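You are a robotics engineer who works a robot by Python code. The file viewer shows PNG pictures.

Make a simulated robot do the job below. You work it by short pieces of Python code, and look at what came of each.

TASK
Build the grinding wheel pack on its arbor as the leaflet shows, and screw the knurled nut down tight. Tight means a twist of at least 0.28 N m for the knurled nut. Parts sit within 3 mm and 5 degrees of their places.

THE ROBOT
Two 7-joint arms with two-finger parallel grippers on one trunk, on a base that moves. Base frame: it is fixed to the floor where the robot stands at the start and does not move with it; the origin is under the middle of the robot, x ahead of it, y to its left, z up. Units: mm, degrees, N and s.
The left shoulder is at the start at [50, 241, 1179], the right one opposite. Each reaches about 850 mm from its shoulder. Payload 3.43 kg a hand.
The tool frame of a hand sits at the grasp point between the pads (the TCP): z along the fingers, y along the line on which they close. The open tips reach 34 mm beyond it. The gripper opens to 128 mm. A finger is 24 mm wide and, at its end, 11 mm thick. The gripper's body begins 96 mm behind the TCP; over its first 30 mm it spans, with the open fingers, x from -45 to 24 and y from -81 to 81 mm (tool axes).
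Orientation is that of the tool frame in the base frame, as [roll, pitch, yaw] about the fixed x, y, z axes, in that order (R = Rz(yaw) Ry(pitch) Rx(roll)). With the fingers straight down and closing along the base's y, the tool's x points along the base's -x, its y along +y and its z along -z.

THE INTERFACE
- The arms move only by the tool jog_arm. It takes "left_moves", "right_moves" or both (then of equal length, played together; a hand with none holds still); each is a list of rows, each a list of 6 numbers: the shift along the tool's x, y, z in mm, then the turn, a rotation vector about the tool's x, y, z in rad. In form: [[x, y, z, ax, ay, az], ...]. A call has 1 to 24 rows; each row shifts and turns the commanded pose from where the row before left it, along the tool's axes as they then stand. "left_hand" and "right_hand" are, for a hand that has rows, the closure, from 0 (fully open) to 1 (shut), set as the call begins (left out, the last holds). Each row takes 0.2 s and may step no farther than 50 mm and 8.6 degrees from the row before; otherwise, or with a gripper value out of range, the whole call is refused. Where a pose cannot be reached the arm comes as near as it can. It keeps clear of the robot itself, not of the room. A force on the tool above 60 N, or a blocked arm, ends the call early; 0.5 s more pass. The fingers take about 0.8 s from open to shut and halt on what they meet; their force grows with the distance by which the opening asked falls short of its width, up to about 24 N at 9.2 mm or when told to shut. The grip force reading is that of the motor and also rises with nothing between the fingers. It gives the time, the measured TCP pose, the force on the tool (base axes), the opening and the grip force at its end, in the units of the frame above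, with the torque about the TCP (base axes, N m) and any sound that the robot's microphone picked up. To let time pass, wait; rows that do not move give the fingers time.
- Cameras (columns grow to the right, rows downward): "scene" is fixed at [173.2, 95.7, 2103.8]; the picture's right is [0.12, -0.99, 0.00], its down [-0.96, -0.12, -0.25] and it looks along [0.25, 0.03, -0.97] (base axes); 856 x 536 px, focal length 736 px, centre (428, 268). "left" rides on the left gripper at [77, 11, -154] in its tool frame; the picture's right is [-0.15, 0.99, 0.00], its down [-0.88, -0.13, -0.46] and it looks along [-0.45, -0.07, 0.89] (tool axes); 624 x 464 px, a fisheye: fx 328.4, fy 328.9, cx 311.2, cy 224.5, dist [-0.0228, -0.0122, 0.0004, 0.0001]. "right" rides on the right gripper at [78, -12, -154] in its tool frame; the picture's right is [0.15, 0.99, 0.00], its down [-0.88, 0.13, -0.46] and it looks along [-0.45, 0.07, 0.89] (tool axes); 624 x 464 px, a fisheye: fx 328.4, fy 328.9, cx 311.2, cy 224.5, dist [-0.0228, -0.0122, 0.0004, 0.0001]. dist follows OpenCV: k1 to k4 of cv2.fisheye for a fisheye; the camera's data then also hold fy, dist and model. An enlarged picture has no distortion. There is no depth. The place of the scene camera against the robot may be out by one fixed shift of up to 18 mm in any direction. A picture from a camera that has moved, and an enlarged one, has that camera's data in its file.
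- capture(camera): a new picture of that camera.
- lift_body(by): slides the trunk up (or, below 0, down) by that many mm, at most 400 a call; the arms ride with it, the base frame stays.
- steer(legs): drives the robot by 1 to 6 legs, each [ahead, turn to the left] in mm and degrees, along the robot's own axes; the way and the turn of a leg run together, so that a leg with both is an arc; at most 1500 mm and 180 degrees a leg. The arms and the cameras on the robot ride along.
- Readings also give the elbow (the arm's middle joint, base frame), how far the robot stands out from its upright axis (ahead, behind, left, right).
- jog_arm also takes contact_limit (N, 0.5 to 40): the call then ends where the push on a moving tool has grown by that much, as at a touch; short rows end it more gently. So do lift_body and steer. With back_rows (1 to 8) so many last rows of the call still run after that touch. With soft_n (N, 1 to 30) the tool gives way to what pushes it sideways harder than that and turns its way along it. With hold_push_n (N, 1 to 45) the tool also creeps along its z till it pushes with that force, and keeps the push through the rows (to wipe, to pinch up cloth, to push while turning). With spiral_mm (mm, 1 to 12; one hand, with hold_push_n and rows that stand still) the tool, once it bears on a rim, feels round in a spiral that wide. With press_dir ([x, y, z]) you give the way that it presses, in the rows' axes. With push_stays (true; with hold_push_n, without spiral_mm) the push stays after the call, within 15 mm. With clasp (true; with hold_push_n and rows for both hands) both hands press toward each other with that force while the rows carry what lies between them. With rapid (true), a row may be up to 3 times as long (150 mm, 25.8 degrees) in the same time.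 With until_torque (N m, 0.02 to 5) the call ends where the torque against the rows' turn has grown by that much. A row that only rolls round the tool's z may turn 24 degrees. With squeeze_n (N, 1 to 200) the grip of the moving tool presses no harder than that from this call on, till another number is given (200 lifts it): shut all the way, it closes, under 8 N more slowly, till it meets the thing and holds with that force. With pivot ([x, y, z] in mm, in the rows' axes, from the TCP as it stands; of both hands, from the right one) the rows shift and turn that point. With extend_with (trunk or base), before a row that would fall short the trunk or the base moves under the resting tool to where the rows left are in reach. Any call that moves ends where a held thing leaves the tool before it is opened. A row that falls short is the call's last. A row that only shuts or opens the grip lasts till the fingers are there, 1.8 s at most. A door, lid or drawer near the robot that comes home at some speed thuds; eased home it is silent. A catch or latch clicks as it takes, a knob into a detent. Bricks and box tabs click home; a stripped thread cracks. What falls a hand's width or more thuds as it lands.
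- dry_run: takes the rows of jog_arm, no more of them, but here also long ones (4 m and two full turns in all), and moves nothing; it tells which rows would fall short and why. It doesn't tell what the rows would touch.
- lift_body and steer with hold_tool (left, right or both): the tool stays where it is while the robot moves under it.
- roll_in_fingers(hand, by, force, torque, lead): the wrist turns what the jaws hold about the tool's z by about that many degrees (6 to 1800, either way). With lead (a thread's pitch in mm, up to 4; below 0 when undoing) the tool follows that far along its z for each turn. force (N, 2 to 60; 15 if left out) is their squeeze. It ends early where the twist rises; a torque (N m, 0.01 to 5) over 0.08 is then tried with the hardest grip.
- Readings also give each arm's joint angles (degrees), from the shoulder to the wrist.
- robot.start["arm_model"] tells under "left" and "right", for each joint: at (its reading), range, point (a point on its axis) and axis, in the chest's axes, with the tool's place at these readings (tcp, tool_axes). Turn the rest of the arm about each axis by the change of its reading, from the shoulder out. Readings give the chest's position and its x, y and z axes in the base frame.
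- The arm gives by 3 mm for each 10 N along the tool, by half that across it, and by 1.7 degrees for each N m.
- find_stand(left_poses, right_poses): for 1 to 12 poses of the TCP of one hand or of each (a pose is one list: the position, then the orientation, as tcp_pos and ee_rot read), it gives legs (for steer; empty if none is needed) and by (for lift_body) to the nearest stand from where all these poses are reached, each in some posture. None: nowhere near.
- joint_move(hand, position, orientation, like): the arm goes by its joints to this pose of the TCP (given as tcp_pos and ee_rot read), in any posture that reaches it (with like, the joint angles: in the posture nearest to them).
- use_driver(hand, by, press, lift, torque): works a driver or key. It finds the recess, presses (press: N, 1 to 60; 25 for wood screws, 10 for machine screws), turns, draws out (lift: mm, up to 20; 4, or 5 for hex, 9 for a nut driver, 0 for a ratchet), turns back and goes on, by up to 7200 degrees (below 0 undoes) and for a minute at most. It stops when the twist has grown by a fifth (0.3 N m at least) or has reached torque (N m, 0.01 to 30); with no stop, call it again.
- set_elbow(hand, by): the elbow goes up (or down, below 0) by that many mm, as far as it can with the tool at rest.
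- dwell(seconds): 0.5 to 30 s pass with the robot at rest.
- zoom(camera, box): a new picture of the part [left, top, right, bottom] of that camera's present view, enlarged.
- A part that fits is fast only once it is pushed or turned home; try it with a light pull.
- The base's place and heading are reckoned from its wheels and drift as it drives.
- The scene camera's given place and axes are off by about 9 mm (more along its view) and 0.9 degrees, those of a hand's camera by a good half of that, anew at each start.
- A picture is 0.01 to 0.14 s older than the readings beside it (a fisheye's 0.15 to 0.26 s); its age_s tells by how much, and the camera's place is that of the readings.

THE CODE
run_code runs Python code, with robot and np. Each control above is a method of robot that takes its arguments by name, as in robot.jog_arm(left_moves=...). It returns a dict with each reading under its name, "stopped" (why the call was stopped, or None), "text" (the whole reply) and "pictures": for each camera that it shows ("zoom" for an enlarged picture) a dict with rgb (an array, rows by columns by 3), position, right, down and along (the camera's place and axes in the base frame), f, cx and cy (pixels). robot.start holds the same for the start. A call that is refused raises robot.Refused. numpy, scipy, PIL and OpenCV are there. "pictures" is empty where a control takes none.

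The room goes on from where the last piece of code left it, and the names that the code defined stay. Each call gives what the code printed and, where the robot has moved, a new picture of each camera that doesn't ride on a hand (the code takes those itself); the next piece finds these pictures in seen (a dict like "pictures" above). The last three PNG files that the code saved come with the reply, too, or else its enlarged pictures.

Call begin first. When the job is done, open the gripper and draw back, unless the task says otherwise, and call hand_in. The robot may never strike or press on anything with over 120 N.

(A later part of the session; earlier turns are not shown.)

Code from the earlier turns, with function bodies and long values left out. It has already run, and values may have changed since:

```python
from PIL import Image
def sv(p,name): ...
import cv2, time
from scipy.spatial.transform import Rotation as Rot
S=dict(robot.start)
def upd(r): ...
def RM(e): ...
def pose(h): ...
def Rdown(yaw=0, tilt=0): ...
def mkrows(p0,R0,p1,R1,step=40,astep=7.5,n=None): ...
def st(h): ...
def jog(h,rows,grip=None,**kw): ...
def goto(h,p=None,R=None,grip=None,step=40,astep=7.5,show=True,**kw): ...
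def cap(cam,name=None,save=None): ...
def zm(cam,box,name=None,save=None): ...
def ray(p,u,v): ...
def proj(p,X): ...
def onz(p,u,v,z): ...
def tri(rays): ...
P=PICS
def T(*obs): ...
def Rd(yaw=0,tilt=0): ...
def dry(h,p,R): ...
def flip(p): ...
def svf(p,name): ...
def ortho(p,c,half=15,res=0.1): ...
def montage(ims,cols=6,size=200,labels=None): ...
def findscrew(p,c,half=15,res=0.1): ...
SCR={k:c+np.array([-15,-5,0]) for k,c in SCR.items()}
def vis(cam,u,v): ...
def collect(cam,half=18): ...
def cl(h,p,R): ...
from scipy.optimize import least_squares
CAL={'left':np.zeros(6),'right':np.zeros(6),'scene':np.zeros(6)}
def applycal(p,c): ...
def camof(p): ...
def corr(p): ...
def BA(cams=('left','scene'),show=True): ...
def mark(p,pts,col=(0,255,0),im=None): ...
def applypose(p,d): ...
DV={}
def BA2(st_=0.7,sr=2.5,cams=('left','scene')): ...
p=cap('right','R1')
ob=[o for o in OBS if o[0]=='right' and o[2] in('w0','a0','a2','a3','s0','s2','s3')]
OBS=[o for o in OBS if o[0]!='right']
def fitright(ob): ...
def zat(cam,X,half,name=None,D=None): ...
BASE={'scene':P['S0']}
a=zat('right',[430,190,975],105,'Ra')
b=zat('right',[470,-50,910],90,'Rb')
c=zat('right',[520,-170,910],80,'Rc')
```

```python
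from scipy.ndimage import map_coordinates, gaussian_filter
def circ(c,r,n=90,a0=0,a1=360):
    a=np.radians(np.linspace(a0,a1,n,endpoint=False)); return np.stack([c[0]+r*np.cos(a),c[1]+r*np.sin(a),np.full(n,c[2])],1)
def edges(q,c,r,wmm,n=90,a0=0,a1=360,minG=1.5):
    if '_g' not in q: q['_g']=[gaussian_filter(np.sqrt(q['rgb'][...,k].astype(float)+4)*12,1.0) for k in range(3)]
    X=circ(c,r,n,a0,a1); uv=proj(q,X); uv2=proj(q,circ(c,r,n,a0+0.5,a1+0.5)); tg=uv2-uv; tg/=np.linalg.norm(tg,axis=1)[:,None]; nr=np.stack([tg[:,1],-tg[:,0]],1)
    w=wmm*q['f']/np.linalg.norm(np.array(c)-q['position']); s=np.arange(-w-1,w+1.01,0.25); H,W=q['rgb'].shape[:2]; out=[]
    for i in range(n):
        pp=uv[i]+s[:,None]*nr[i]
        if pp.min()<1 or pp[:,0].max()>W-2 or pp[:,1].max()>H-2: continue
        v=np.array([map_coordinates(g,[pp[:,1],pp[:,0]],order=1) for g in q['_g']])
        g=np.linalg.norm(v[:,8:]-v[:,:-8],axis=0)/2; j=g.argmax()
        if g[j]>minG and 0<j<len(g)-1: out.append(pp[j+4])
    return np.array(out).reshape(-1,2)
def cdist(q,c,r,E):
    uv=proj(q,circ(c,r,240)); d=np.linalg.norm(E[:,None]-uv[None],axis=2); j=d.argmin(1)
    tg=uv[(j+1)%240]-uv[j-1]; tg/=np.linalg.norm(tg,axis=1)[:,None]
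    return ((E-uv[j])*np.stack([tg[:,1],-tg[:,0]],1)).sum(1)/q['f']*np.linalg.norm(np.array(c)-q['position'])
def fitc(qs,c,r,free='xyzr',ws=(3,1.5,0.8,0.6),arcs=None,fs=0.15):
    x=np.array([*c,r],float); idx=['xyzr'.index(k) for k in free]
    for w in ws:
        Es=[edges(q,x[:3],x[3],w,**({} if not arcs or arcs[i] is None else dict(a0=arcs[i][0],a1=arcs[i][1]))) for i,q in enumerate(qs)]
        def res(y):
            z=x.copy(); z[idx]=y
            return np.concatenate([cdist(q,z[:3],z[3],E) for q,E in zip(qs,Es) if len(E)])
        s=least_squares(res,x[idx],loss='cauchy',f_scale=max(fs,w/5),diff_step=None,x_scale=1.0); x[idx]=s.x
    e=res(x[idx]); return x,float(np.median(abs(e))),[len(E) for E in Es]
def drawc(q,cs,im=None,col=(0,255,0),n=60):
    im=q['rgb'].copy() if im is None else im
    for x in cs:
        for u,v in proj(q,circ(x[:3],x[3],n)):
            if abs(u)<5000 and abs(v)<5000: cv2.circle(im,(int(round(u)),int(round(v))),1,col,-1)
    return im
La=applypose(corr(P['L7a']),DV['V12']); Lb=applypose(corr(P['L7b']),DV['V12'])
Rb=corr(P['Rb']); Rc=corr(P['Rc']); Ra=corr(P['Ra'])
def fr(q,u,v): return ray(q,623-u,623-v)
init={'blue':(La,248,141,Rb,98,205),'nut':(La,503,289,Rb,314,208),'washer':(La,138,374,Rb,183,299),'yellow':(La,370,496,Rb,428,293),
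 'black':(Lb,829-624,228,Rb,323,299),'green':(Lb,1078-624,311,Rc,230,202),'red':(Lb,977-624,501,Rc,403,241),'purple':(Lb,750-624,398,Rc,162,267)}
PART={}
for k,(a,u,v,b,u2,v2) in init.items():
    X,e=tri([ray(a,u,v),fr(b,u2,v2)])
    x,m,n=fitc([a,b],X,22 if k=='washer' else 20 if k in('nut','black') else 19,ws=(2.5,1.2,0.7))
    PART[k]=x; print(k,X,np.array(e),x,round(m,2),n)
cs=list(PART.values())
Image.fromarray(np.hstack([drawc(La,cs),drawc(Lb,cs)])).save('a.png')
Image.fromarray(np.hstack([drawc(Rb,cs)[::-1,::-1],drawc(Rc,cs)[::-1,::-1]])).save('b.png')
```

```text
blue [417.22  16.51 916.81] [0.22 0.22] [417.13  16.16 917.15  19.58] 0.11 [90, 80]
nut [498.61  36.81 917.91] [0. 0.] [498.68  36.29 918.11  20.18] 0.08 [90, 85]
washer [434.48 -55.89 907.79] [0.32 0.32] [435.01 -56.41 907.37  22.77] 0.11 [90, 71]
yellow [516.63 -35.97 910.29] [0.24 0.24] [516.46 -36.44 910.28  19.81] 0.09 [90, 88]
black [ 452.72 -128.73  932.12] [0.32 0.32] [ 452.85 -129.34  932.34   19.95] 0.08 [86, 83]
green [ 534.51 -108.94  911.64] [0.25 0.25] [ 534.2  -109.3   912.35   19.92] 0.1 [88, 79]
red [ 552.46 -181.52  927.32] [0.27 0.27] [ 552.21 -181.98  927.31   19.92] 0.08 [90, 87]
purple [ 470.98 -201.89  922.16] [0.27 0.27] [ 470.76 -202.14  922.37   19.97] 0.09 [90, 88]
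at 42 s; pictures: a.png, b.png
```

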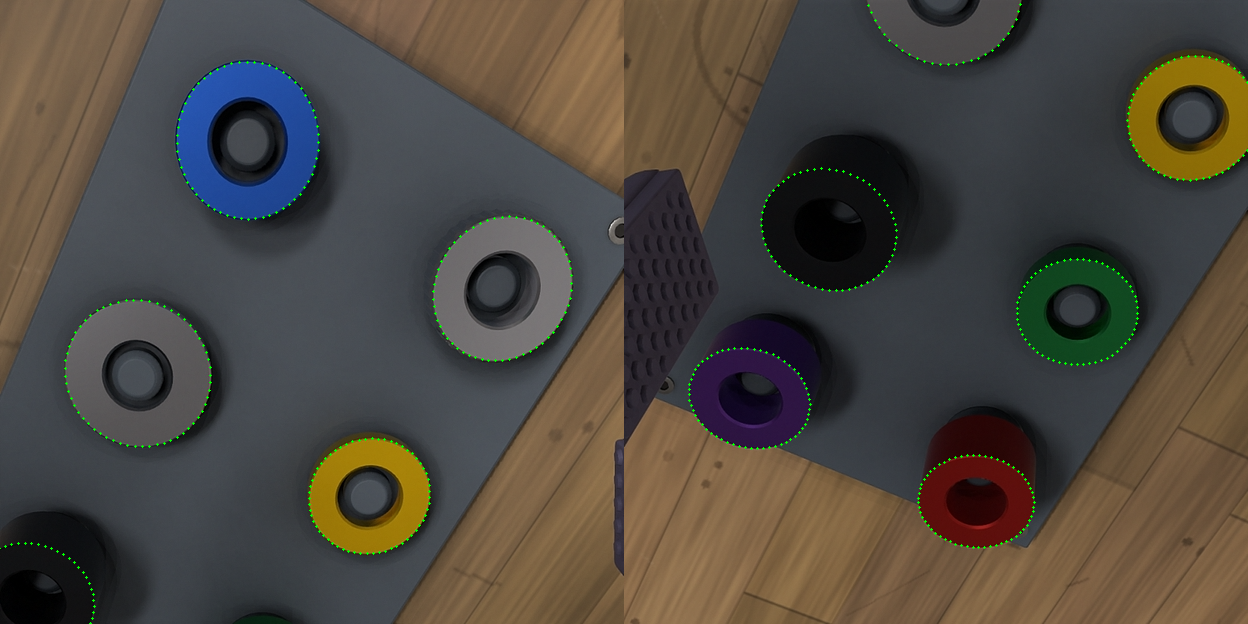

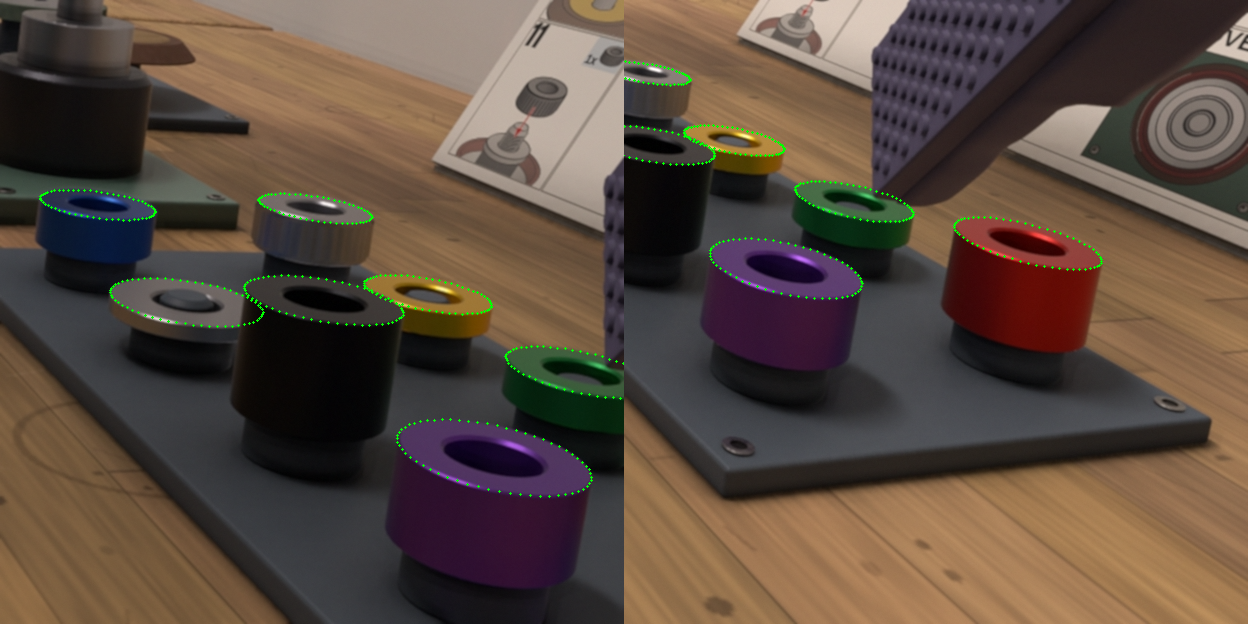

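```python
Sa=corr(P['Sa']); Sw=corr(P['Sw'])
print(np.mean([SCR['a%d'%i] for i in range(4)],0))
X,e=tri([ray(Sa,403,243),fr(Ra,297,361)]); print(X,e)
FL,m,n=fitc([Sa,Ra],X,25); print('flange',FL,m,n)
a=zat('right',[427.5,191,1080],32,'Rt'); Rt=corr(a); svf(a,'a.png')
b=zat('right',[400,450,925],130,'Rw'); Rw=corr(b); svf(b,'b.png')
o,d=ray(Sa,371,118); print(o+d*(FL[0]-o[0])/d[0])
```

```text
[427.48 191.08 895.77]
[427.22 191.25 958.81] [0.01173815063068967, 0.0117381506307404]
flange [427.55 191.28 958.53  24.8 ] 0.08999128114379445 [83, 72]
[ 427.55  191.16 1099.42]
at 42 s; pictures: a.png, b.png
```

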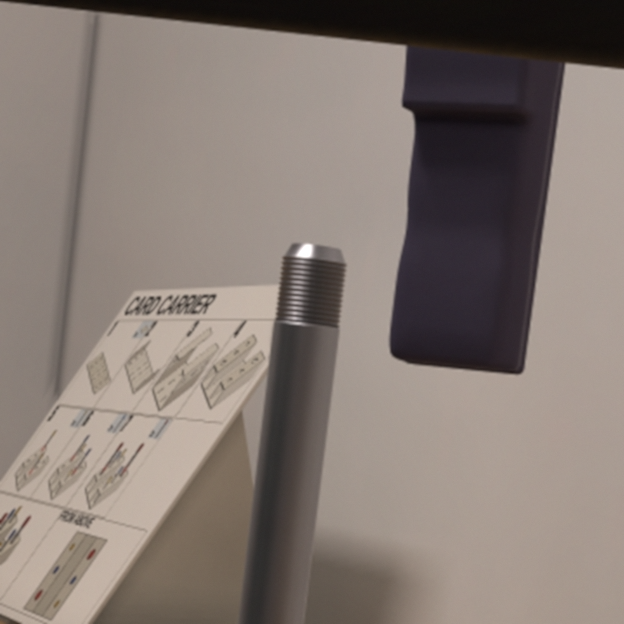

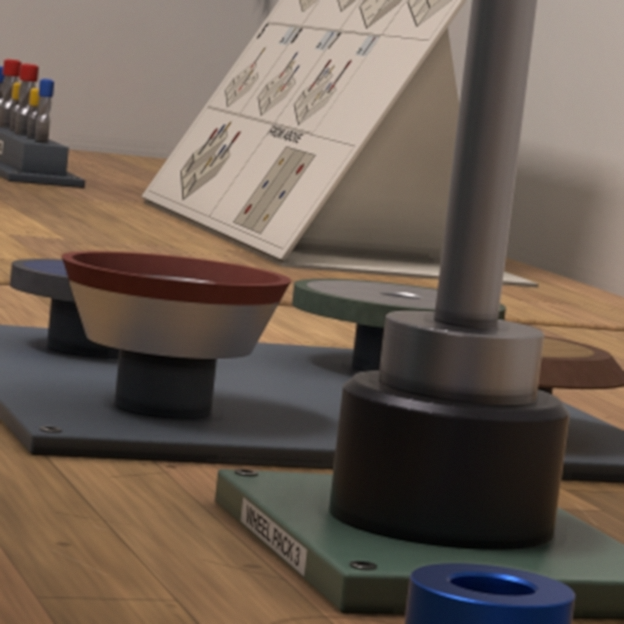

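```python
AX=np.array([427.5,191.2])
def side(q,c,zr,half=30,res=0.1):
    d=np.array([c[0],c[1]])-q['position'][:2]; d/=np.linalg.norm(d); rt=np.array([d[1],-d[0]])
    s=np.arange(-half,half+1e-6,res); z=np.arange(zr[1],zr[0]-1e-6,-res); SS,ZZ=np.meshgrid(s,z)
    X=np.stack([c[0]+SS*rt[0],c[1]+SS*rt[1],ZZ],-1)
    uv=proj(q,X.reshape(-1,3)).reshape(*SS.shape,2).astype(np.float32)
    im=cv2.remap(q['rgb'],uv[...,0],uv[...,1],cv2.INTER_CUBIC)
    return im,s,z
def grid(im,s,z,dz=5):
    im=im.copy()
    for zz in np.arange(np.ceil(z[-1]/dz)*dz,z[0],dz):
        i=int(abs(z-zz).argmin()); cv2.line(im,(0,i),(12,i),(0,255,0),1); cv2.putText(im,'%d'%zz,(14,i+4),0,0.4,(0,255,0),1)
    for ss in np.arange(np.ceil(s[0]/5)*5,s[-1]+0.1,5):
        j=int(abs(s-ss).argmin()); cv2.line(im,(j,0),(j,20 if ss==0 else 8),(0,255,0),1)
    return im
im,s,z=side(Rt,AX,(1065,1110),25,0.07); Image.fromarray(grid(im,s,z)).save('a.png')
pr=im[:,abs(s)<4].astype(float).mean((1,2)); m=(z>1078)&(z<1093); y=pr[m]-gaussian_filter(pr,20)[m]
ps=np.arange(1,3.2,0.01); A=[abs((y*np.exp(2j*np.pi*z[m]/p)).sum()) for p in ps]; print('pitch',ps[np.argmax(A)])
L4a=corr(P['L4a']); L4b=corr(P['L4b'])
for k,(u,v,q,u2,v2,r) in {'cup':(520,346,Rw,176,268,47),'flat':(273,139,Rw,400,295,44)}.items():
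    X,e=tri([ray(Sw,u,v),fr(q,u2,v2)]); print(k,X,e)
    x,m,n=fitc([Sw,Rw],X,r); print(x,m,n); PART[k]=x
X,e=tri([ray(Sw,512,111),fr(L4a,146,123)]); print('brown',X,e)
x,m,n=fitc([Sw,Rw],X,34); print(x,m,n); PART['brown_top']=x
x,m,n=fitc([Sw,Rw],x[:3]-[0,0,10],50); print(x,m,n); PART['brown']=x
cs=[PART[k] for k in('cup','flat','brown_top','brown')]
Image.fromarray(drawc(Sw,cs)).save('b.png'); Image.fromarray(np.hstack([drawc(Rw,cs)[::-1,::-1],drawc(L4a,cs)[::-1,::-1]])).save('c.png')
```

```text
pitch 1.5200000000000005
cup [338.66 374.85 946.64] [0.20750737373565986, 0.20750737373568665]
[339.13 375.36 946.48  44.41] 0.09852712047417962 [90, 83]
flat [444.86 544.51 926.86] [0.20451137159318492, 0.20451137159326843]
[445.39 545.33 926.64  43.89] 0.12798763641184793 [90, 53]
brown [478.1  408.79 925.43] [0.8540939018393352, 0.8540939018393564]
[478.72 409.58 926.81  33.9 ] 0.09933107611230484 [90, 43]
[478.98 409.83 916.96  49.88] 0.1351882467486476 [90, 13]
at 42 s; pictures: a.png, b.png, c.png
```

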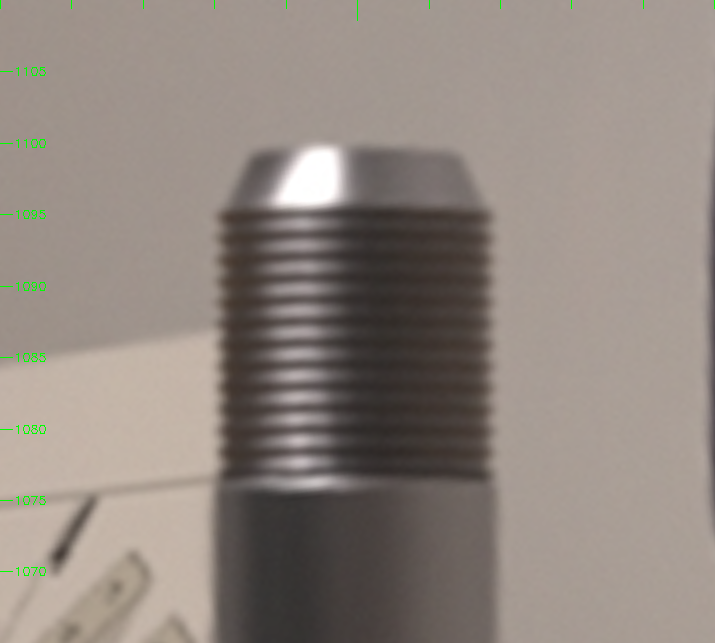

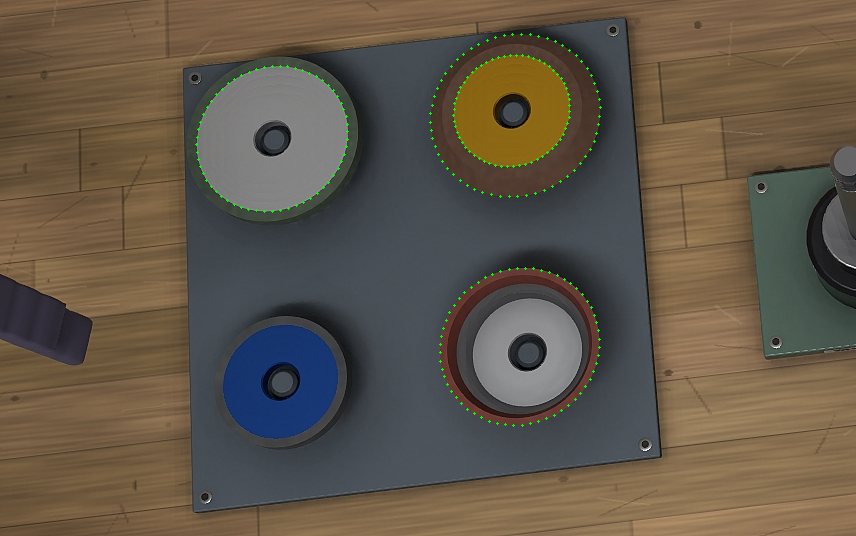

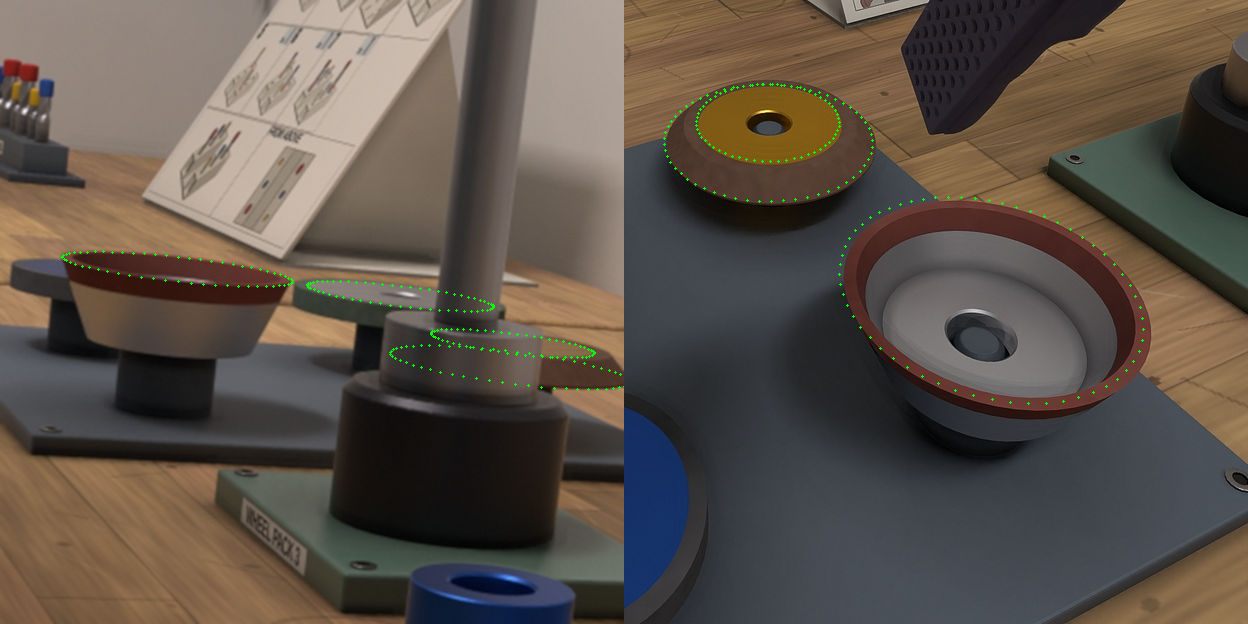

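```python
TOP=np.array([427.5,191.2,1099.5])
def segd(X,a,b):
    t=np.clip((X-a)@(b-a)/((b-a)@(b-a)),0,1); return np.linalg.norm(X-a-t*(b-a))
def clr():
    p,R=pose('left'); w=p-236*R[:,2]; e=np.array(S['left_elbow'])
    print(' elbow',e,'forearm-arbor',round(segd(TOP,e,w)),'joints',S['left_joint angles'],'trunk',S['trunk travel left (down, up)'])
CE={'left':pose('left')}
def adv(rows,p,R):
    for r in rows: p=p+R@np.array(r[:3]); R=R@Rot.from_rotvec(r[3:]).as_matrix()
    return p,R
def J(rows,grip=None,gain=0.25,show=True,**kw):
    r=jog('left',rows,grip,**kw); pm,Rm=pose('left')
    p,R=adv(rows,*CE['left'])
    if r['stopped'] or np.linalg.norm(pm-p)>6 or any(k in kw for k in('soft_n','hold_push_n')): CE['left']=(pm,Rm)
    else:
        CE['left']=(p+gain*(pm-p),R@Rot.from_rotvec(gain*Rot.from_matrix(R.T@Rm).as_rotvec()).as_matrix())
    if show: st('left')
    extra=[l for l in r['text'].split('\n') if not l.startswith(('left_','right_','clock','trunk','robot x','stands','chest','left joints'))]
    if extra: print('  >>',extra)
    return r
def M(p=None,R=None,grip=None,step=40,astep=7.5,n=None,**kw):
    p0,R0=CE['left']; p=p0 if p is None else np.array(p,float); R=R0 if R is None else R
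    rows=mkrows(p0,R0,p,R,step,astep,n)
    assert len(rows)<=24
    return J(rows,grip,**kw)
def D(dx=0,dy=0,dz=0,**kw):
    kw.setdefault('gain',0); return M(CE['left'][0]+[dx,dy,dz],**kw)
def G(w): return float(np.clip(1-w/128,0,1))
RY=Rd(-10,0)
g=PART['green']
M([g[0],g[1],1050],RY,grip=G(58)); clr()
M([g[0],g[1],1010],RY); clr()
```

```text
left t 43.1 p [ 524.4 -104.4 1053.6] rot [-179.7   -0.2  167.6] F [ 0.5 -0.8  0.5] T [0.02 0.02 0.02] w 58.3 ff 0.1 stop None
  >> ["left hand out of reach, approached as far as the arm can: row 4 (row 4: the arm would meet the robot's body; short by 8.0 mm and 2.0 degrees)"]
 elbow [ 336.9  131.2 1263. ] forearm-arbor 196 joints [98.2, -17.2, -91.4, 37.8, 98.2, -93.8, 42.8] trunk [-396.0, 5.0]
left t 43.8 p [ 525.2 -103.6 1050.7] rot [-179.6   -0.2  167.6] F [ 0.1 -0.3 -0.2] T [0.01 0.01 0.01] w 58.3 ff 0.1 stop None
  >> ["left hand out of reach, approached as far as the arm can: row 1 (row 1: the arm would meet the robot's body; short by 18.0 mm and 1.0 degrees)"]
 elbow [ 338.5  132.3 1264.7] forearm-arbor 197 joints [97.8, -17.2, -91.5, 37.7, 97.9, -93.4, 42.7] trunk [-396.0, 5.0]
at 44 s; pictures: scene
```

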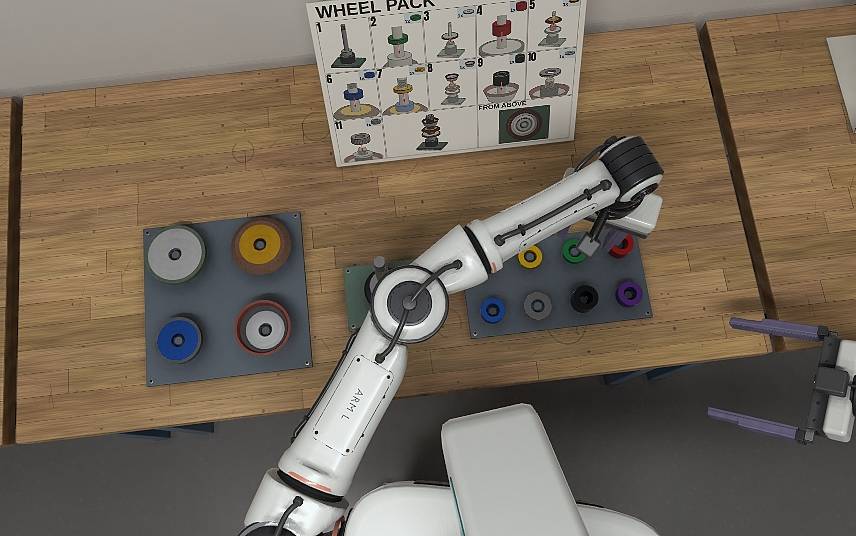

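```python
CE['left']=pose('left')
M([480,0,1100],RY); clr()
e=[180,0,170]
poses=[[552,-182,945]+e,[552,-182,1040]+e,[534,-109,935]+e,[427,191,1150]+e,[427,191,1000]+e,[445,545,945]+e,[339,375,965]+e,[479,410,945]+e,[417,16,935]+e]
r=robot.find_stand(left_poses=poses); print(r['text'])
Sc=corr(P['S0']); print([onz(Sc,u,v,885) for u,v in((100,432),(430,395),(770,353))])
```

```text
left t 45.1 p [ 482.4    0.1 1098.7] rot [179.8   0.3 170.6] F [1.2 0.5 0.8] T [-0.04  0.    0.01] w 58.3 ff 0.0 stop None
 elbow [ 350.5  270.1 1298.5] forearm-arbor 213 joints [103.3, 8.7, -88.3, 75.9, 101.6, -96.7, 58.6] trunk [-396.0, 5.0]
legs: [[0.0, -26.6], [167.7, 0.0], [0.0, 26.6]]
by: 0.0
[array([149.6 , 619.13, 885.  ]), array([271.9 , 101.38, 885.  ]), array([ 407.09, -443.74,  885.  ])]
at 45 s; pictures: scene
```

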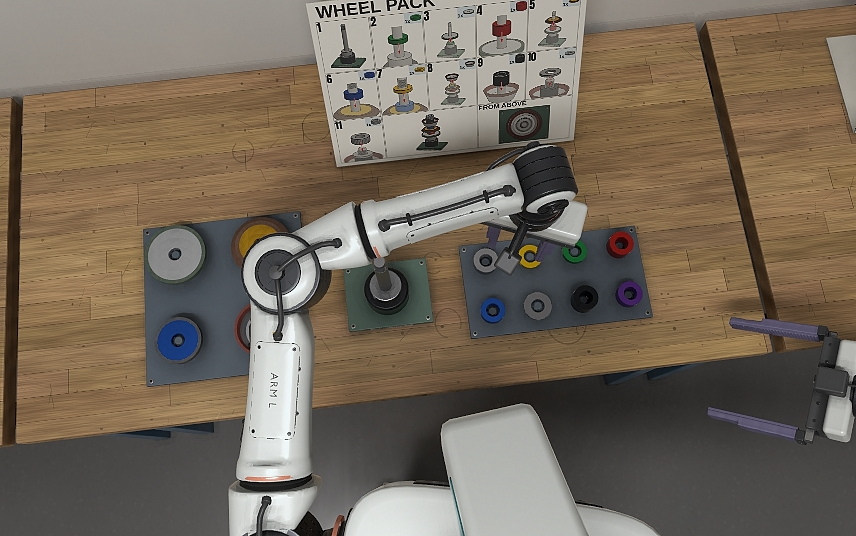

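```python
for a in (16,20,24,28):
    Q=Rot.from_euler('z',a,degrees=True).as_matrix()
    ps=[[float(v) for v in Q@np.array(p[:3],float)]+[180,0,((170+a+180)%360)-180] for p in poses]
    print(a,robot.find_stand(left_poses=ps)['text'].replace('\n',' '))
```

```text
16 legs: [[0.0, -45.0], [106.1, 0.0], [0.0, 45.0]] by: 0.0
20 legs: [[0.0, -45.0], [106.1, 0.0], [0.0, 45.0]] by: 0.0
24 legs: [[0.0, -15.0]] by: 0.0
28 legs: [[0.0, -15.0]] by: 0.0
at 45 s; pictures: scene
```

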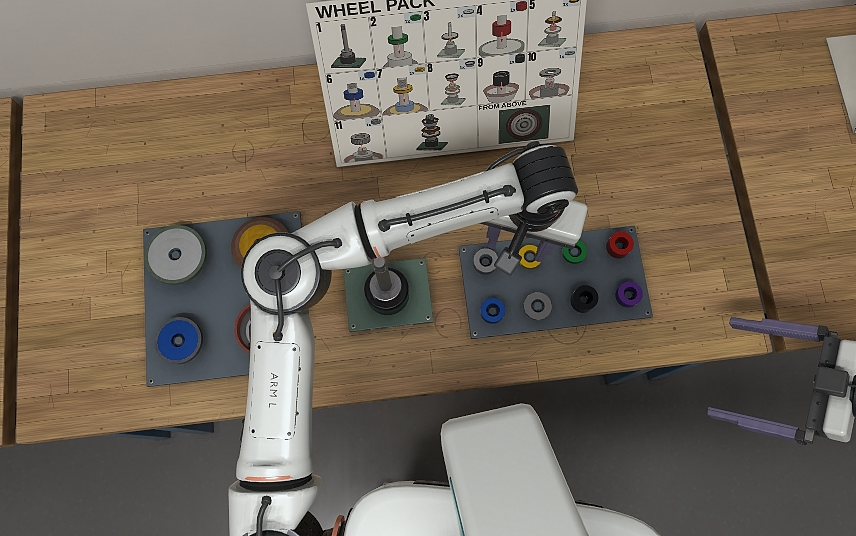

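```python
for a,f in ((25,40),(25,60),(30,30),(30,50),(35,0),(35,30)):
    Q=Rot.from_euler('z',a,degrees=True).as_matrix()
    ps=[[float(v) for v in Q@np.array(p[:3],float)-[f,0,0]]+[180,0,((170+a+180)%360)-180] for p in poses]
    print(a,f,robot.find_stand(left_poses=ps)['text'].replace('\n',' '), np.round(np.array(ps)[[0,3,5,6],:2]).tolist())
```

```text
25 40 legs: [[0.0, -15.0]] by: -100.0 [[537.0, 68.0], [266.0, 354.0], [133.0, 682.0], [109.0, 483.0]]
25 60 legs: [] by: 0.0 [[517.0, 68.0], [246.0, 354.0], [113.0, 682.0], [89.0, 483.0]]
30 30 legs: [] by: 0.0 [[539.0, 118.0], [244.0, 379.0], [83.0, 694.0], [76.0, 494.0]]
30 50 legs: [] by: -100.0 [[519.0, 118.0], [224.0, 379.0], [63.0, 694.0], [56.0, 494.0]]
35 0 legs: [[0.0, -15.0]] by: -100.0 [[557.0, 168.0], [240.0, 401.0], [52.0, 702.0], [63.0, 502.0]]
35 30 legs: [] by: 0.0 [[527.0, 168.0], [210.0, 401.0], [22.0, 702.0], [33.0, 502.0]]
at 45 s; pictures: scene
```

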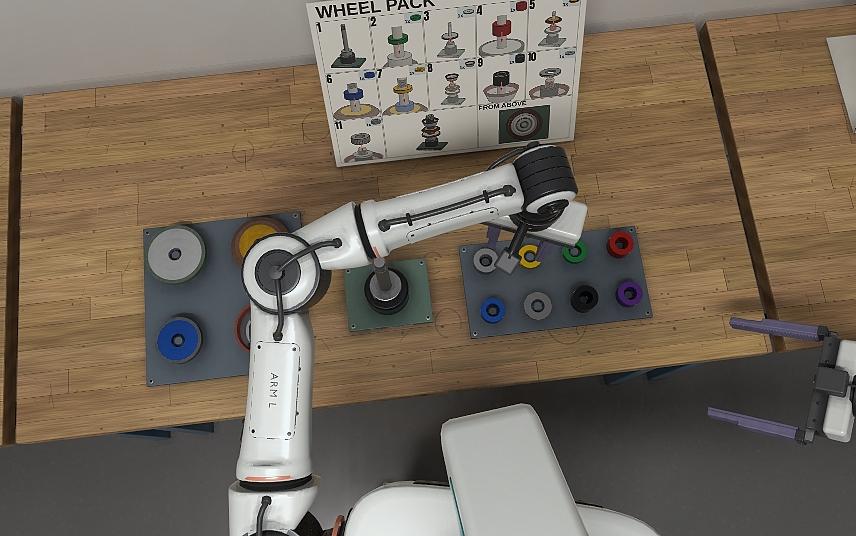

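```python
for bx,by,a in ((35,-130,10),(35,-110,10),(30,-100,15),(35,-150,5)):
    Q=Rot.from_euler('z',a,degrees=True).as_matrix()
    ps=[[float(v) for v in Q@(np.array(p[:3],float)-[bx,by,0])]+[180,0,((170+a+180)%360)-180] for p in poses]
    print(bx,by,a,robot.find_stand(left_poses=ps)['text'].replace('\n',' '), np.round(np.array(ps)[[0,3,5,6],:2]).tolist())
print(S['stands out'])
```

```text
35 -130 10 legs: [[0.0, -90.0], [-75.0, 0.0], [0.0, 75.0]] by: 0.0 [[518.0, 39.0], [330.0, 384.0], [287.0, 736.0], [212.0, 550.0]]
35 -110 10 legs: [[75.0, 0.0]] by: 0.0 [[522.0, 19.0], [334.0, 364.0], [290.0, 716.0], [215.0, 530.0]]
30 -100 15 legs: [[75.0, 0.0]] by: 0.0 [[525.0, 56.0], [308.0, 384.0], [234.0, 730.0], [176.0, 539.0]]
35 -150 5 legs: [[0.0, 45.0], [106.1, 0.0], [0.0, -45.0]] by: 0.0 [[518.0, 13.0], [361.0, 374.0], [348.0, 728.0], [257.0, 549.0]]
[528.0, 280.0, 327.0, 609.0]
at 45 s; pictures: scene
```

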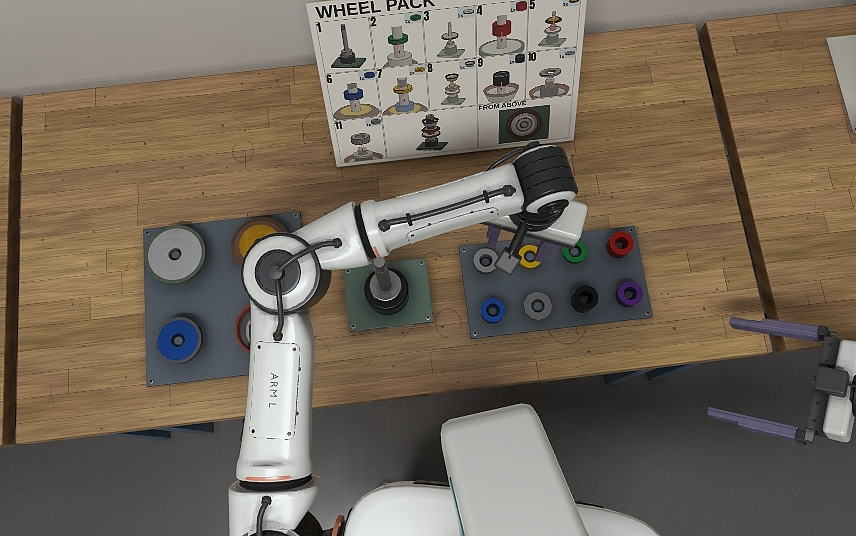

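```python
for bx,by,a in ((35,-130,10),(60,-100,10),(55,-80,15),(50,-60,20)):
    Q=Rot.from_euler('z',a,degrees=True).as_matrix()
    ps=[[float(v) for v in Q@(np.array(p[:3],float)-[bx,by,0])]+[180,0,((170+a+180)%360)-180] for p in poses]
    out=[]
    for p0,p in zip(poses,ps):
        r=robot.find_stand(left_poses=[p])
        if r.get('legs') or r.get('by'): out.append((p0[:3],r.get('legs'),r.get('by')))
    print(bx,by,a,out)
```

```text
35 -130 10 [([552, -182, 945], [[0.0, -90.0], [75.0, 0.0], [0.0, 90.0]], 0.0), ([552, -182, 1040], [[75.0, 0.0]], 0.0), ([445, 545, 945], [[0.0, -90.0], [-75.0, 0.0], [0.0, 90.0]], 0.0)]
60 -100 10 [([552, -182, 945], [[0.0, -90.0], [75.0, 0.0], [0.0, 90.0]], 0.0), ([552, -182, 1040], [[0.0, -90.0], [75.0, 0.0], [0.0, 90.0]], 0.0), ([445, 545, 945], [[0.0, -90.0], [-75.0, 0.0], [0.0, 90.0]], 0.0)]
55 -80 15 [([552, -182, 945], [[0.0, -90.0], [75.0, 0.0], [0.0, 90.0]], 0.0), ([552, -182, 1040], [[75.0, 0.0]], 0.0)]
50 -60 20 [([552, -182, 945], [[0.0, -90.0], [75.0, 0.0], [0.0, 90.0]], 0.0), ([552, -182, 1040], [[75.0, 0.0]], 0.0)]
at 45 s; pictures: scene
```

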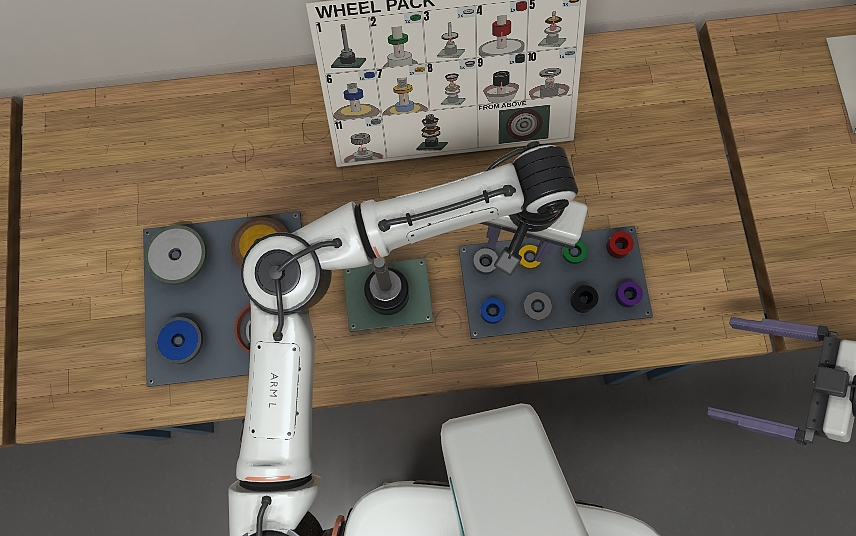

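```python
for p in ([515,15,945],[259,704,945],[259,704,1020],[315,354,1150],[315,354,1000],[191,516,965]):
    print(p,end=' '); dry('left',p,Rd(2,0))
```

```text
[515, 15, 945] every row is in reach
[259, 704, 945] every row is in reach
[259, 704, 1020] every row is in reach
[315, 354, 1150] every row is in reach
[315, 354, 1000] every row is in reach
[191, 516, 965] every row is in reach
at 45 s; pictures: scene
```

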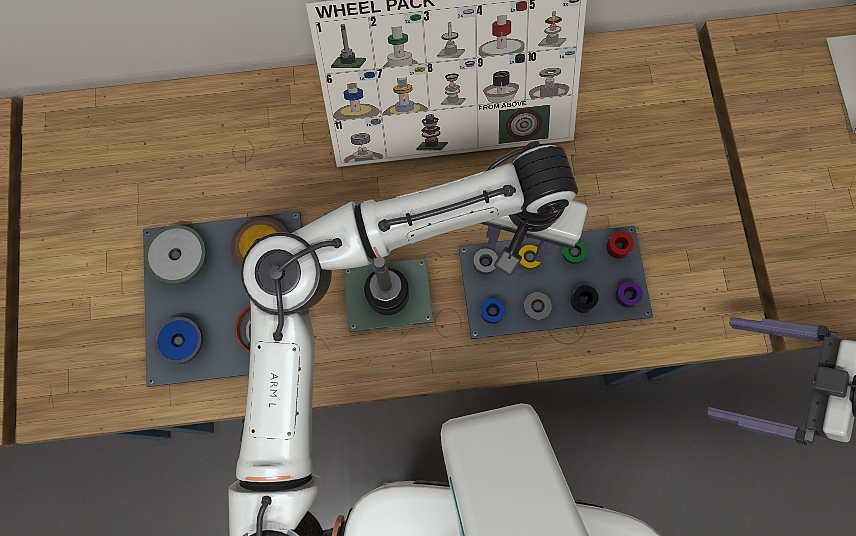

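```python
r=upd(robot.steer(legs=[[0,-60],[100,0],[0,48]])); print(r['text'])
print({k:v for k,v in r.get('pictures',{}).items()}.keys())
```

```text
clock: 51.2
left_tcp_pos: [523.1, -186.6, 1098.2]
left_ee_rot: [179.6, 0.0, 158.8]
left_ft_force: [-0.1, -0.1, 0.2]
left_wrist_torque: [0.03, -0.02, -0.01]
left_grip_width: 58.3
left_finger_force: 0.0
left_joint angles: [103.1, 8.3, -88.3, 75.5, 101.5, -97.0, 58.4]
left_elbow: [449.0, 101.1, 1292.9]
right_tcp_pos: [323.6, -502.5, 1016.3]
right_ee_rot: [180.0, 54.9, -113.8]
right_ft_force: [0.4, -0.8, 0.5]
right_wrist_torque: [0.0, -0.01, 0.02]
right_grip_width: 128.0
right_finger_force: 0.0
right_joint angles: [52.5, 99.8, -71.5, 105.2, 150.5, -64.2, -96.5]
right_elbow: [-33.7, -631.9, 1249.4]
trunk travel left (down, up): [-396.0, 5.0]
robot x, y, heading: [52.2, -90.1, -11.9]
stands out: [528.0, 280.0, 325.0, 609.0]
chest position: [51.2, -89.3, 1225.5]
chest axes: [[0.9792, -0.2028, 0.0001], [0.2028, 0.9792, 0.0003], [-0.0002, -0.0002, 1.0]]
dict_keys([])
at 51 s; pictures: scene
```

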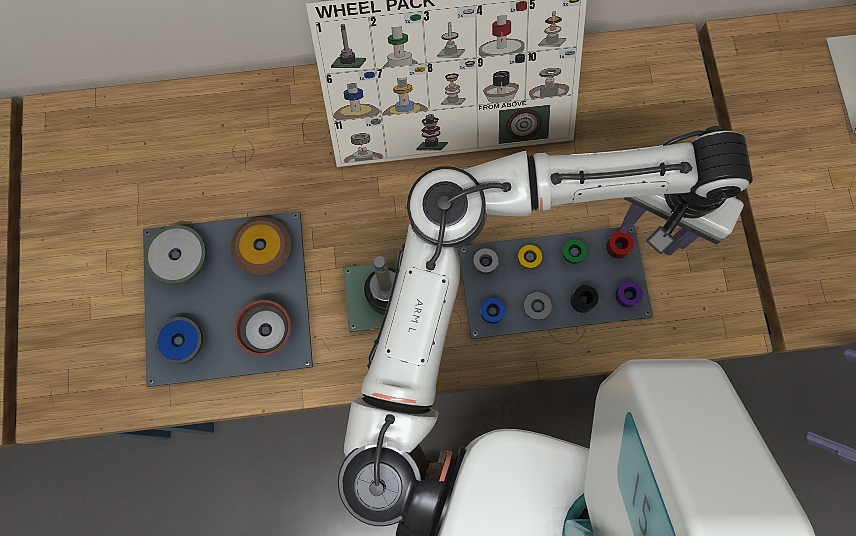

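```python
goto('right',[370,-370,1015],Rd(80,55)); print(S['right_joint angles'],S['right_elbow'])
CE['left']=pose('left')
def sight(cam='left',half=10,keys=None,thr=0.72):
    b=cap(cam); qb=corr(b); ob=[];ims=[];lab=[]
    for k,c in SCR.items():
        if keys and k not in keys: continue
        u,v=proj(qb,c)[0]
        if not(20<u<604 and 18<v<335) or np.hypot(u-311,v-224)>315: continue
        w=max(16,328*(half+5)/np.linalg.norm(c-b['position']))
        p=zm(cam,[max(0,u-w),max(0,v-w),min(623,u+w),min(463,v+w)]); q=corr(p)
        X,s,im=findscrew(q,c,half); ims.append(im); lab.append('%s %.2f'%(k,s))
        if s>thr: ob.append((k,p,proj(q,X)[0]))
    return b,ob,ims,lab
def pnp(ob,st_=0.6,sr=1.5):
    def res(d):
        out=[]
        for k,p,uv in ob:
            q=applypose(corr(p),d); out+=list((proj(q,SCR[k])[0]-uv)/q['f']*np.linalg.norm(SCR[k]-q['position'])/0.1)
        return np.r_[out,d/np.array([st_]*3+[sr]*3)]
    r=least_squares(res,np.zeros(6),loss='soft_l1',f_scale=2)
    e=res(r.x)[:-6].reshape(-1,2)*0.1
    bad=np.linalg.norm(e,axis=1)
    if len(ob)>2 and bad.max()>0.7: return pnp([o for i,o in enumerate(ob) if i!=bad.argmax()],st_,sr)
    return r.x,[o[0] for o in ob],float(np.sqrt((e**2).mean()))
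VS=[]
def look():
    upd(robot.dwell(seconds=0.5)); b,ob,ims,lab=sight(half=16); VS.append(ob); d,ks,e=pnp(ob,10,20); print(d,ks,round(e,2)); return b
M([470,-100,1090],RY,grip=G(128)); clr(); look()
M([450,-20,1120],RY); clr(); look()
M([450,30,1175],RY); clr(); look()
sv(cap('left'),'a.png')
```

```text
right t 52.5 p [ 373.  -369.4 1015.9] rot [-180.    54.7  -99.9] F [0.4 1.  0.6] T [ 0.03 -0.03 -0.02] w 128.0 ff 0.0 stop None
[54.8, 79.8, -64.9, 112.6, 134.0, -61.5, -77.1] [52.9, -642.3, 1191.0]
left t 53.9 p [ 469.5  -99.2 1088.6] rot [179.9  -0.2 170.2] F [-0.7 -0.3  0.8] T [ 0.03 -0.01  0.  ] w 128.2 ff 0.1 stop None
 elbow [ 448.7  199.  1289.3] forearm-arbor 191 joints [102.7, 26.2, -87.0, 102.8, 103.3, -95.9, 79.3] trunk [-396.0, 5.0]
[-1.47  0.61  0.47 -0.15 -0.76  1.9 ] ['a2', 'a3', 's0', 's1', 's3'] 0.04
left t 55.4 p [ 450.8  -19.5 1118. ] rot [-179.7    0.1  170. ] F [ 0.6 -0.3 -0.2] T [ 0.04  0.02 -0.02] w 128.2 ff 0.0 stop None
 elbow [ 419.   271.9 1298. ] forearm-arbor 210 joints [106.1, 40.9, -83.8, 114.4, 108.2, -99.7, 77.4] trunk [-396.0, 5.0]
[-0.26  0.33  0.31 -0.87 -0.62 -0.69] ['w3', 'a0', 'a2', 'a3', 's0', 's1', 's3'] 0.05
left t 56.8 p [ 449.6   31.4 1178.3] rot [-179.8    0.   170. ] F [ 0.9 -0.3  0.8] T [0.04 0.01 0.01] w 128.2 ff 0.2 stop None
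 elbow [ 386.   310.4 1321.4] forearm-arbor 250 joints [116.4, 48.4, -83.9, 112.7, 117.1, -106.0, 70.9] trunk [-391.0, 10.0]
[ 0.52  0.56  0.87 -0.11 -1.27  2.91] ['w3', 'a0', 'a2', 'a3', 's0', 's1', 's3'] 0.04
at 57 s; pictures: scene, a.png
```

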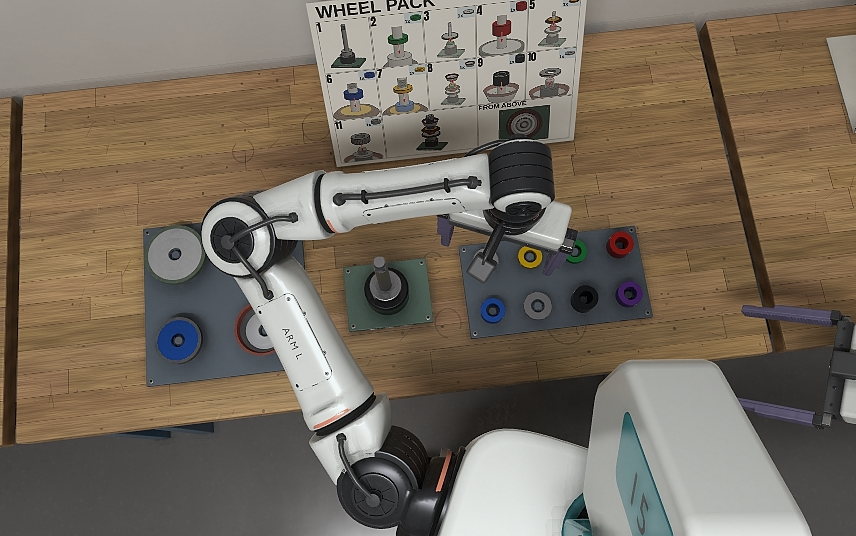

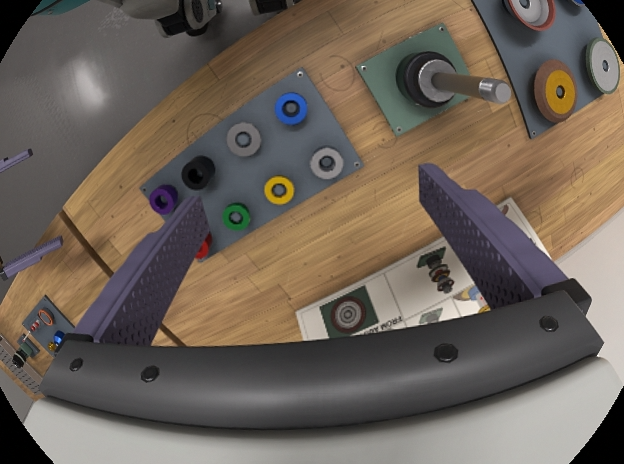

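```python
def fixright():
    b,ob,ims,lab=sight('right',half=18,keys=('a0','a2','a3','s0','s2','s3','w0'),thr=0.72)
    o2=[]
    for i,(k,p,uv) in enumerate(ob): P['tmp%d'%i]=p; o2.append(('right','tmp%d'%i,k,uv[0],uv[1],1))
    print([o[2] for o in o2]); fitright(o2); return montage(ims,cols=7,size=150,labels=lab)
Image.fromarray(fixright()).save('a.png')
def true(show=True,half=9):
    b,ob,ims,lab=sight(half=half); d,ks,e=pnp(ob) if ob else (np.zeros(6),[],0)
    t,R=pose('left'); t=t+d[:3]; R=Rot.from_rotvec(d[3:]/1000).as_matrix()@R
    tip=t+R[:,2]*28
    if show: print(' true tcp',t,'grip pt',tip,'lean',np.degrees(R[:2,2]),'d',d,ks,round(e,2))
    return t,R,d
M([g[0],g[1],1060],RY,grip=G(58)); clr()
M([g[0],g[1],1010],RY); clr()
M([g[0],g[1],975],RY); clr(); true()
sv(cap('left'),'b.png')
```

```text
['a0', 'a2', 'a3', 's0', 's2', 's3']
[1.38 2.04 7.03 7.12 0.66 0.51] [-0.12  0.04  0.08  0.01  0.08 -0.03  0.01 -0.06 -0.03 -0.03 -0.01  0.07]
left t 58.9 p [ 534.7 -112.3 1060.7] rot [-179.9   -0.1  170.1] F [-0.3 -0.7 -0.3] T [0.02 0.02 0.  ] w 57.4 ff 0.1 stop None
 elbow [ 448.7  175.9 1284.5] forearm-arbor 187 joints [103.1, 22.1, -94.2, 88.2, 102.1, -91.2, 67.5] trunk [-391.0, 10.0]
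left t 59.7 p [ 532.3 -110.7 1009.6] rot [-179.8    0.1  170.1] F [ 0.3 -0.3 -0.1] T [-0.01 -0.02  0.02] w 57.4 ff 0.0 stop None
 elbow [ 453.1  179.1 1259.8] forearm-arbor 163 joints [98.2, 23.0, -96.3, 90.6, 97.5, -86.7, 68.7] trunk [-391.0, 10.0]
left t 60.3 p [ 530.4 -109.3  972.8] rot [-179.8    0.1  170.1] F [-0.4  0.5 -0.3] T [ 0.01 -0.04 -0.04] w 57.4 ff 0.0 stop None
 elbow [ 454.5  180.7 1245.2] forearm-arbor 149 joints [95.4, 23.1, -99.2, 91.3, 94.8, -82.8, 69.2] trunk [-391.0, 10.0]
 true tcp [ 529.62 -110.19  974.44] grip pt [ 529.62 -110.23  946.44] lean [ 0.   -0.08] d [-0.78 -0.89  1.64  2.37  1.1   0.39] ['a2', 's1', 's3'] 0.04
at 60 s; pictures: scene, a.png, b.png
```

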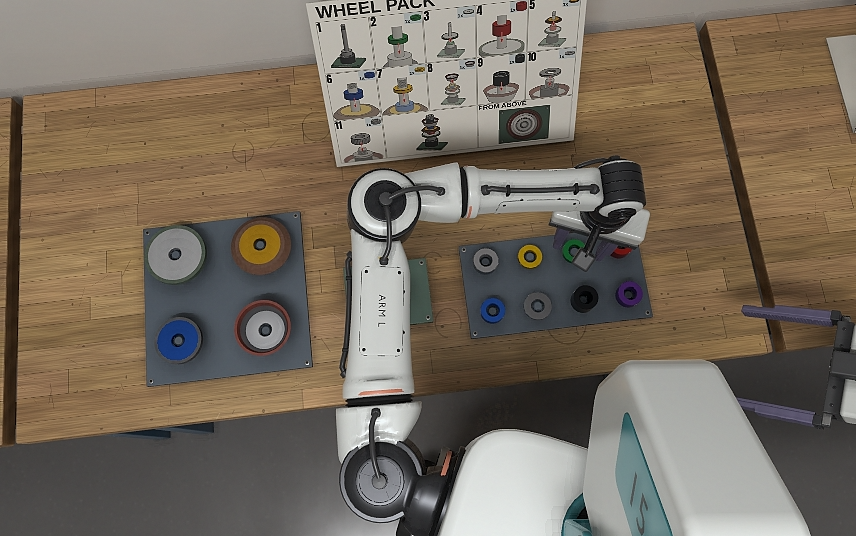

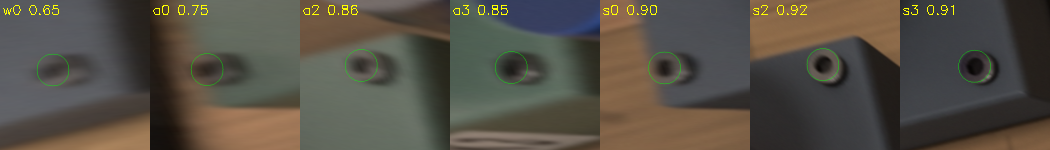

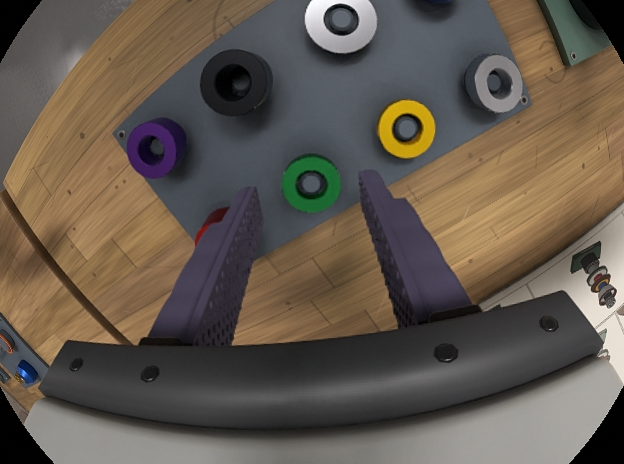

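```python
print(CE['left'][0], S['chest position'],S['robot x, y, heading'])
upd(robot.dwell(seconds=1.0)); st('left'); true(); print(S['chest position'],S['robot x, y, heading'])
D(dx=4.5,dy=0.9); true()
D(dz=-10); true(); print(S['chest position'],S['robot x, y, heading'])
D(dz=-10); true()
```

```text
[ 533.25 -109.3   974.45] [50.2, -88.9, 1220.8] [52.2, -90.1, -11.9]
left t 61.3 p [ 530.7 -109.3  973.1] rot [-179.8    0.1  170.1] F [-0.1 -0.1  0.8] T [ 0.    0.01 -0.01] w 57.4 ff 0.1 stop None
 true tcp [ 530.41 -110.54  972.44] grip pt [ 530.44 -110.63  944.44] lean [ 0.06 -0.18] d [-0.29 -1.24 -0.66  0.68  0.15  0.5 ] ['a2', 's1', 's3'] 0.04
[50.4, -88.8, 1220.7] [52.2, -90.1, -11.9]
left t 61.9 p [ 537.3 -109.   973. ] rot [-179.8    0.1  170. ] F [0.1 0.5 0. ] T [0.01 0.   0.01] w 57.4 ff 0.0 stop None
 true tcp [ 536.21 -109.08  973.4 ] grip pt [ 536.22 -109.19  945.4 ] lean [ 0.03 -0.23] d [-1.09 -0.08  0.4  -0.28  0.61  2.87] ['s1', 's3'] 0.01
left t 62.4 p [ 538.9 -109.3  963.6] rot [-179.8    0.1  170. ] F [-0.4 -0.8  0.5] T [-0.01  0.04 -0.03] w 57.4 ff 0.1 stop None
 true tcp [ 537.27 -108.8   968.09] grip pt [ 537.28 -108.89  940.09] lean [ 0.02 -0.18] d [-1.63  0.5   4.49  0.52  0.85  1.5 ] ['s1', 's3'] 0.01
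[50.5, -88.8, 1220.7] [52.2, -90.1, -11.9]
left t 63.0 p [ 539.2 -106.9  954.7] rot [-179.8    0.1  170.1] F [-0.4  0.1 -0.2] T [-0.01  0.02 -0.01] w 57.4 ff 0.1 stop None
 true tcp [ 538.48 -106.76  955.19] grip pt [ 538.5  -106.87  927.19] lean [ 0.04 -0.21] d [-0.72  0.14  0.49  0.04  0.42  1.48] ['s1', 's3'] 0.01
at 63 s; pictures: scene, 349_zoom.png, 350_zoom.png, 351_zoom.png
```

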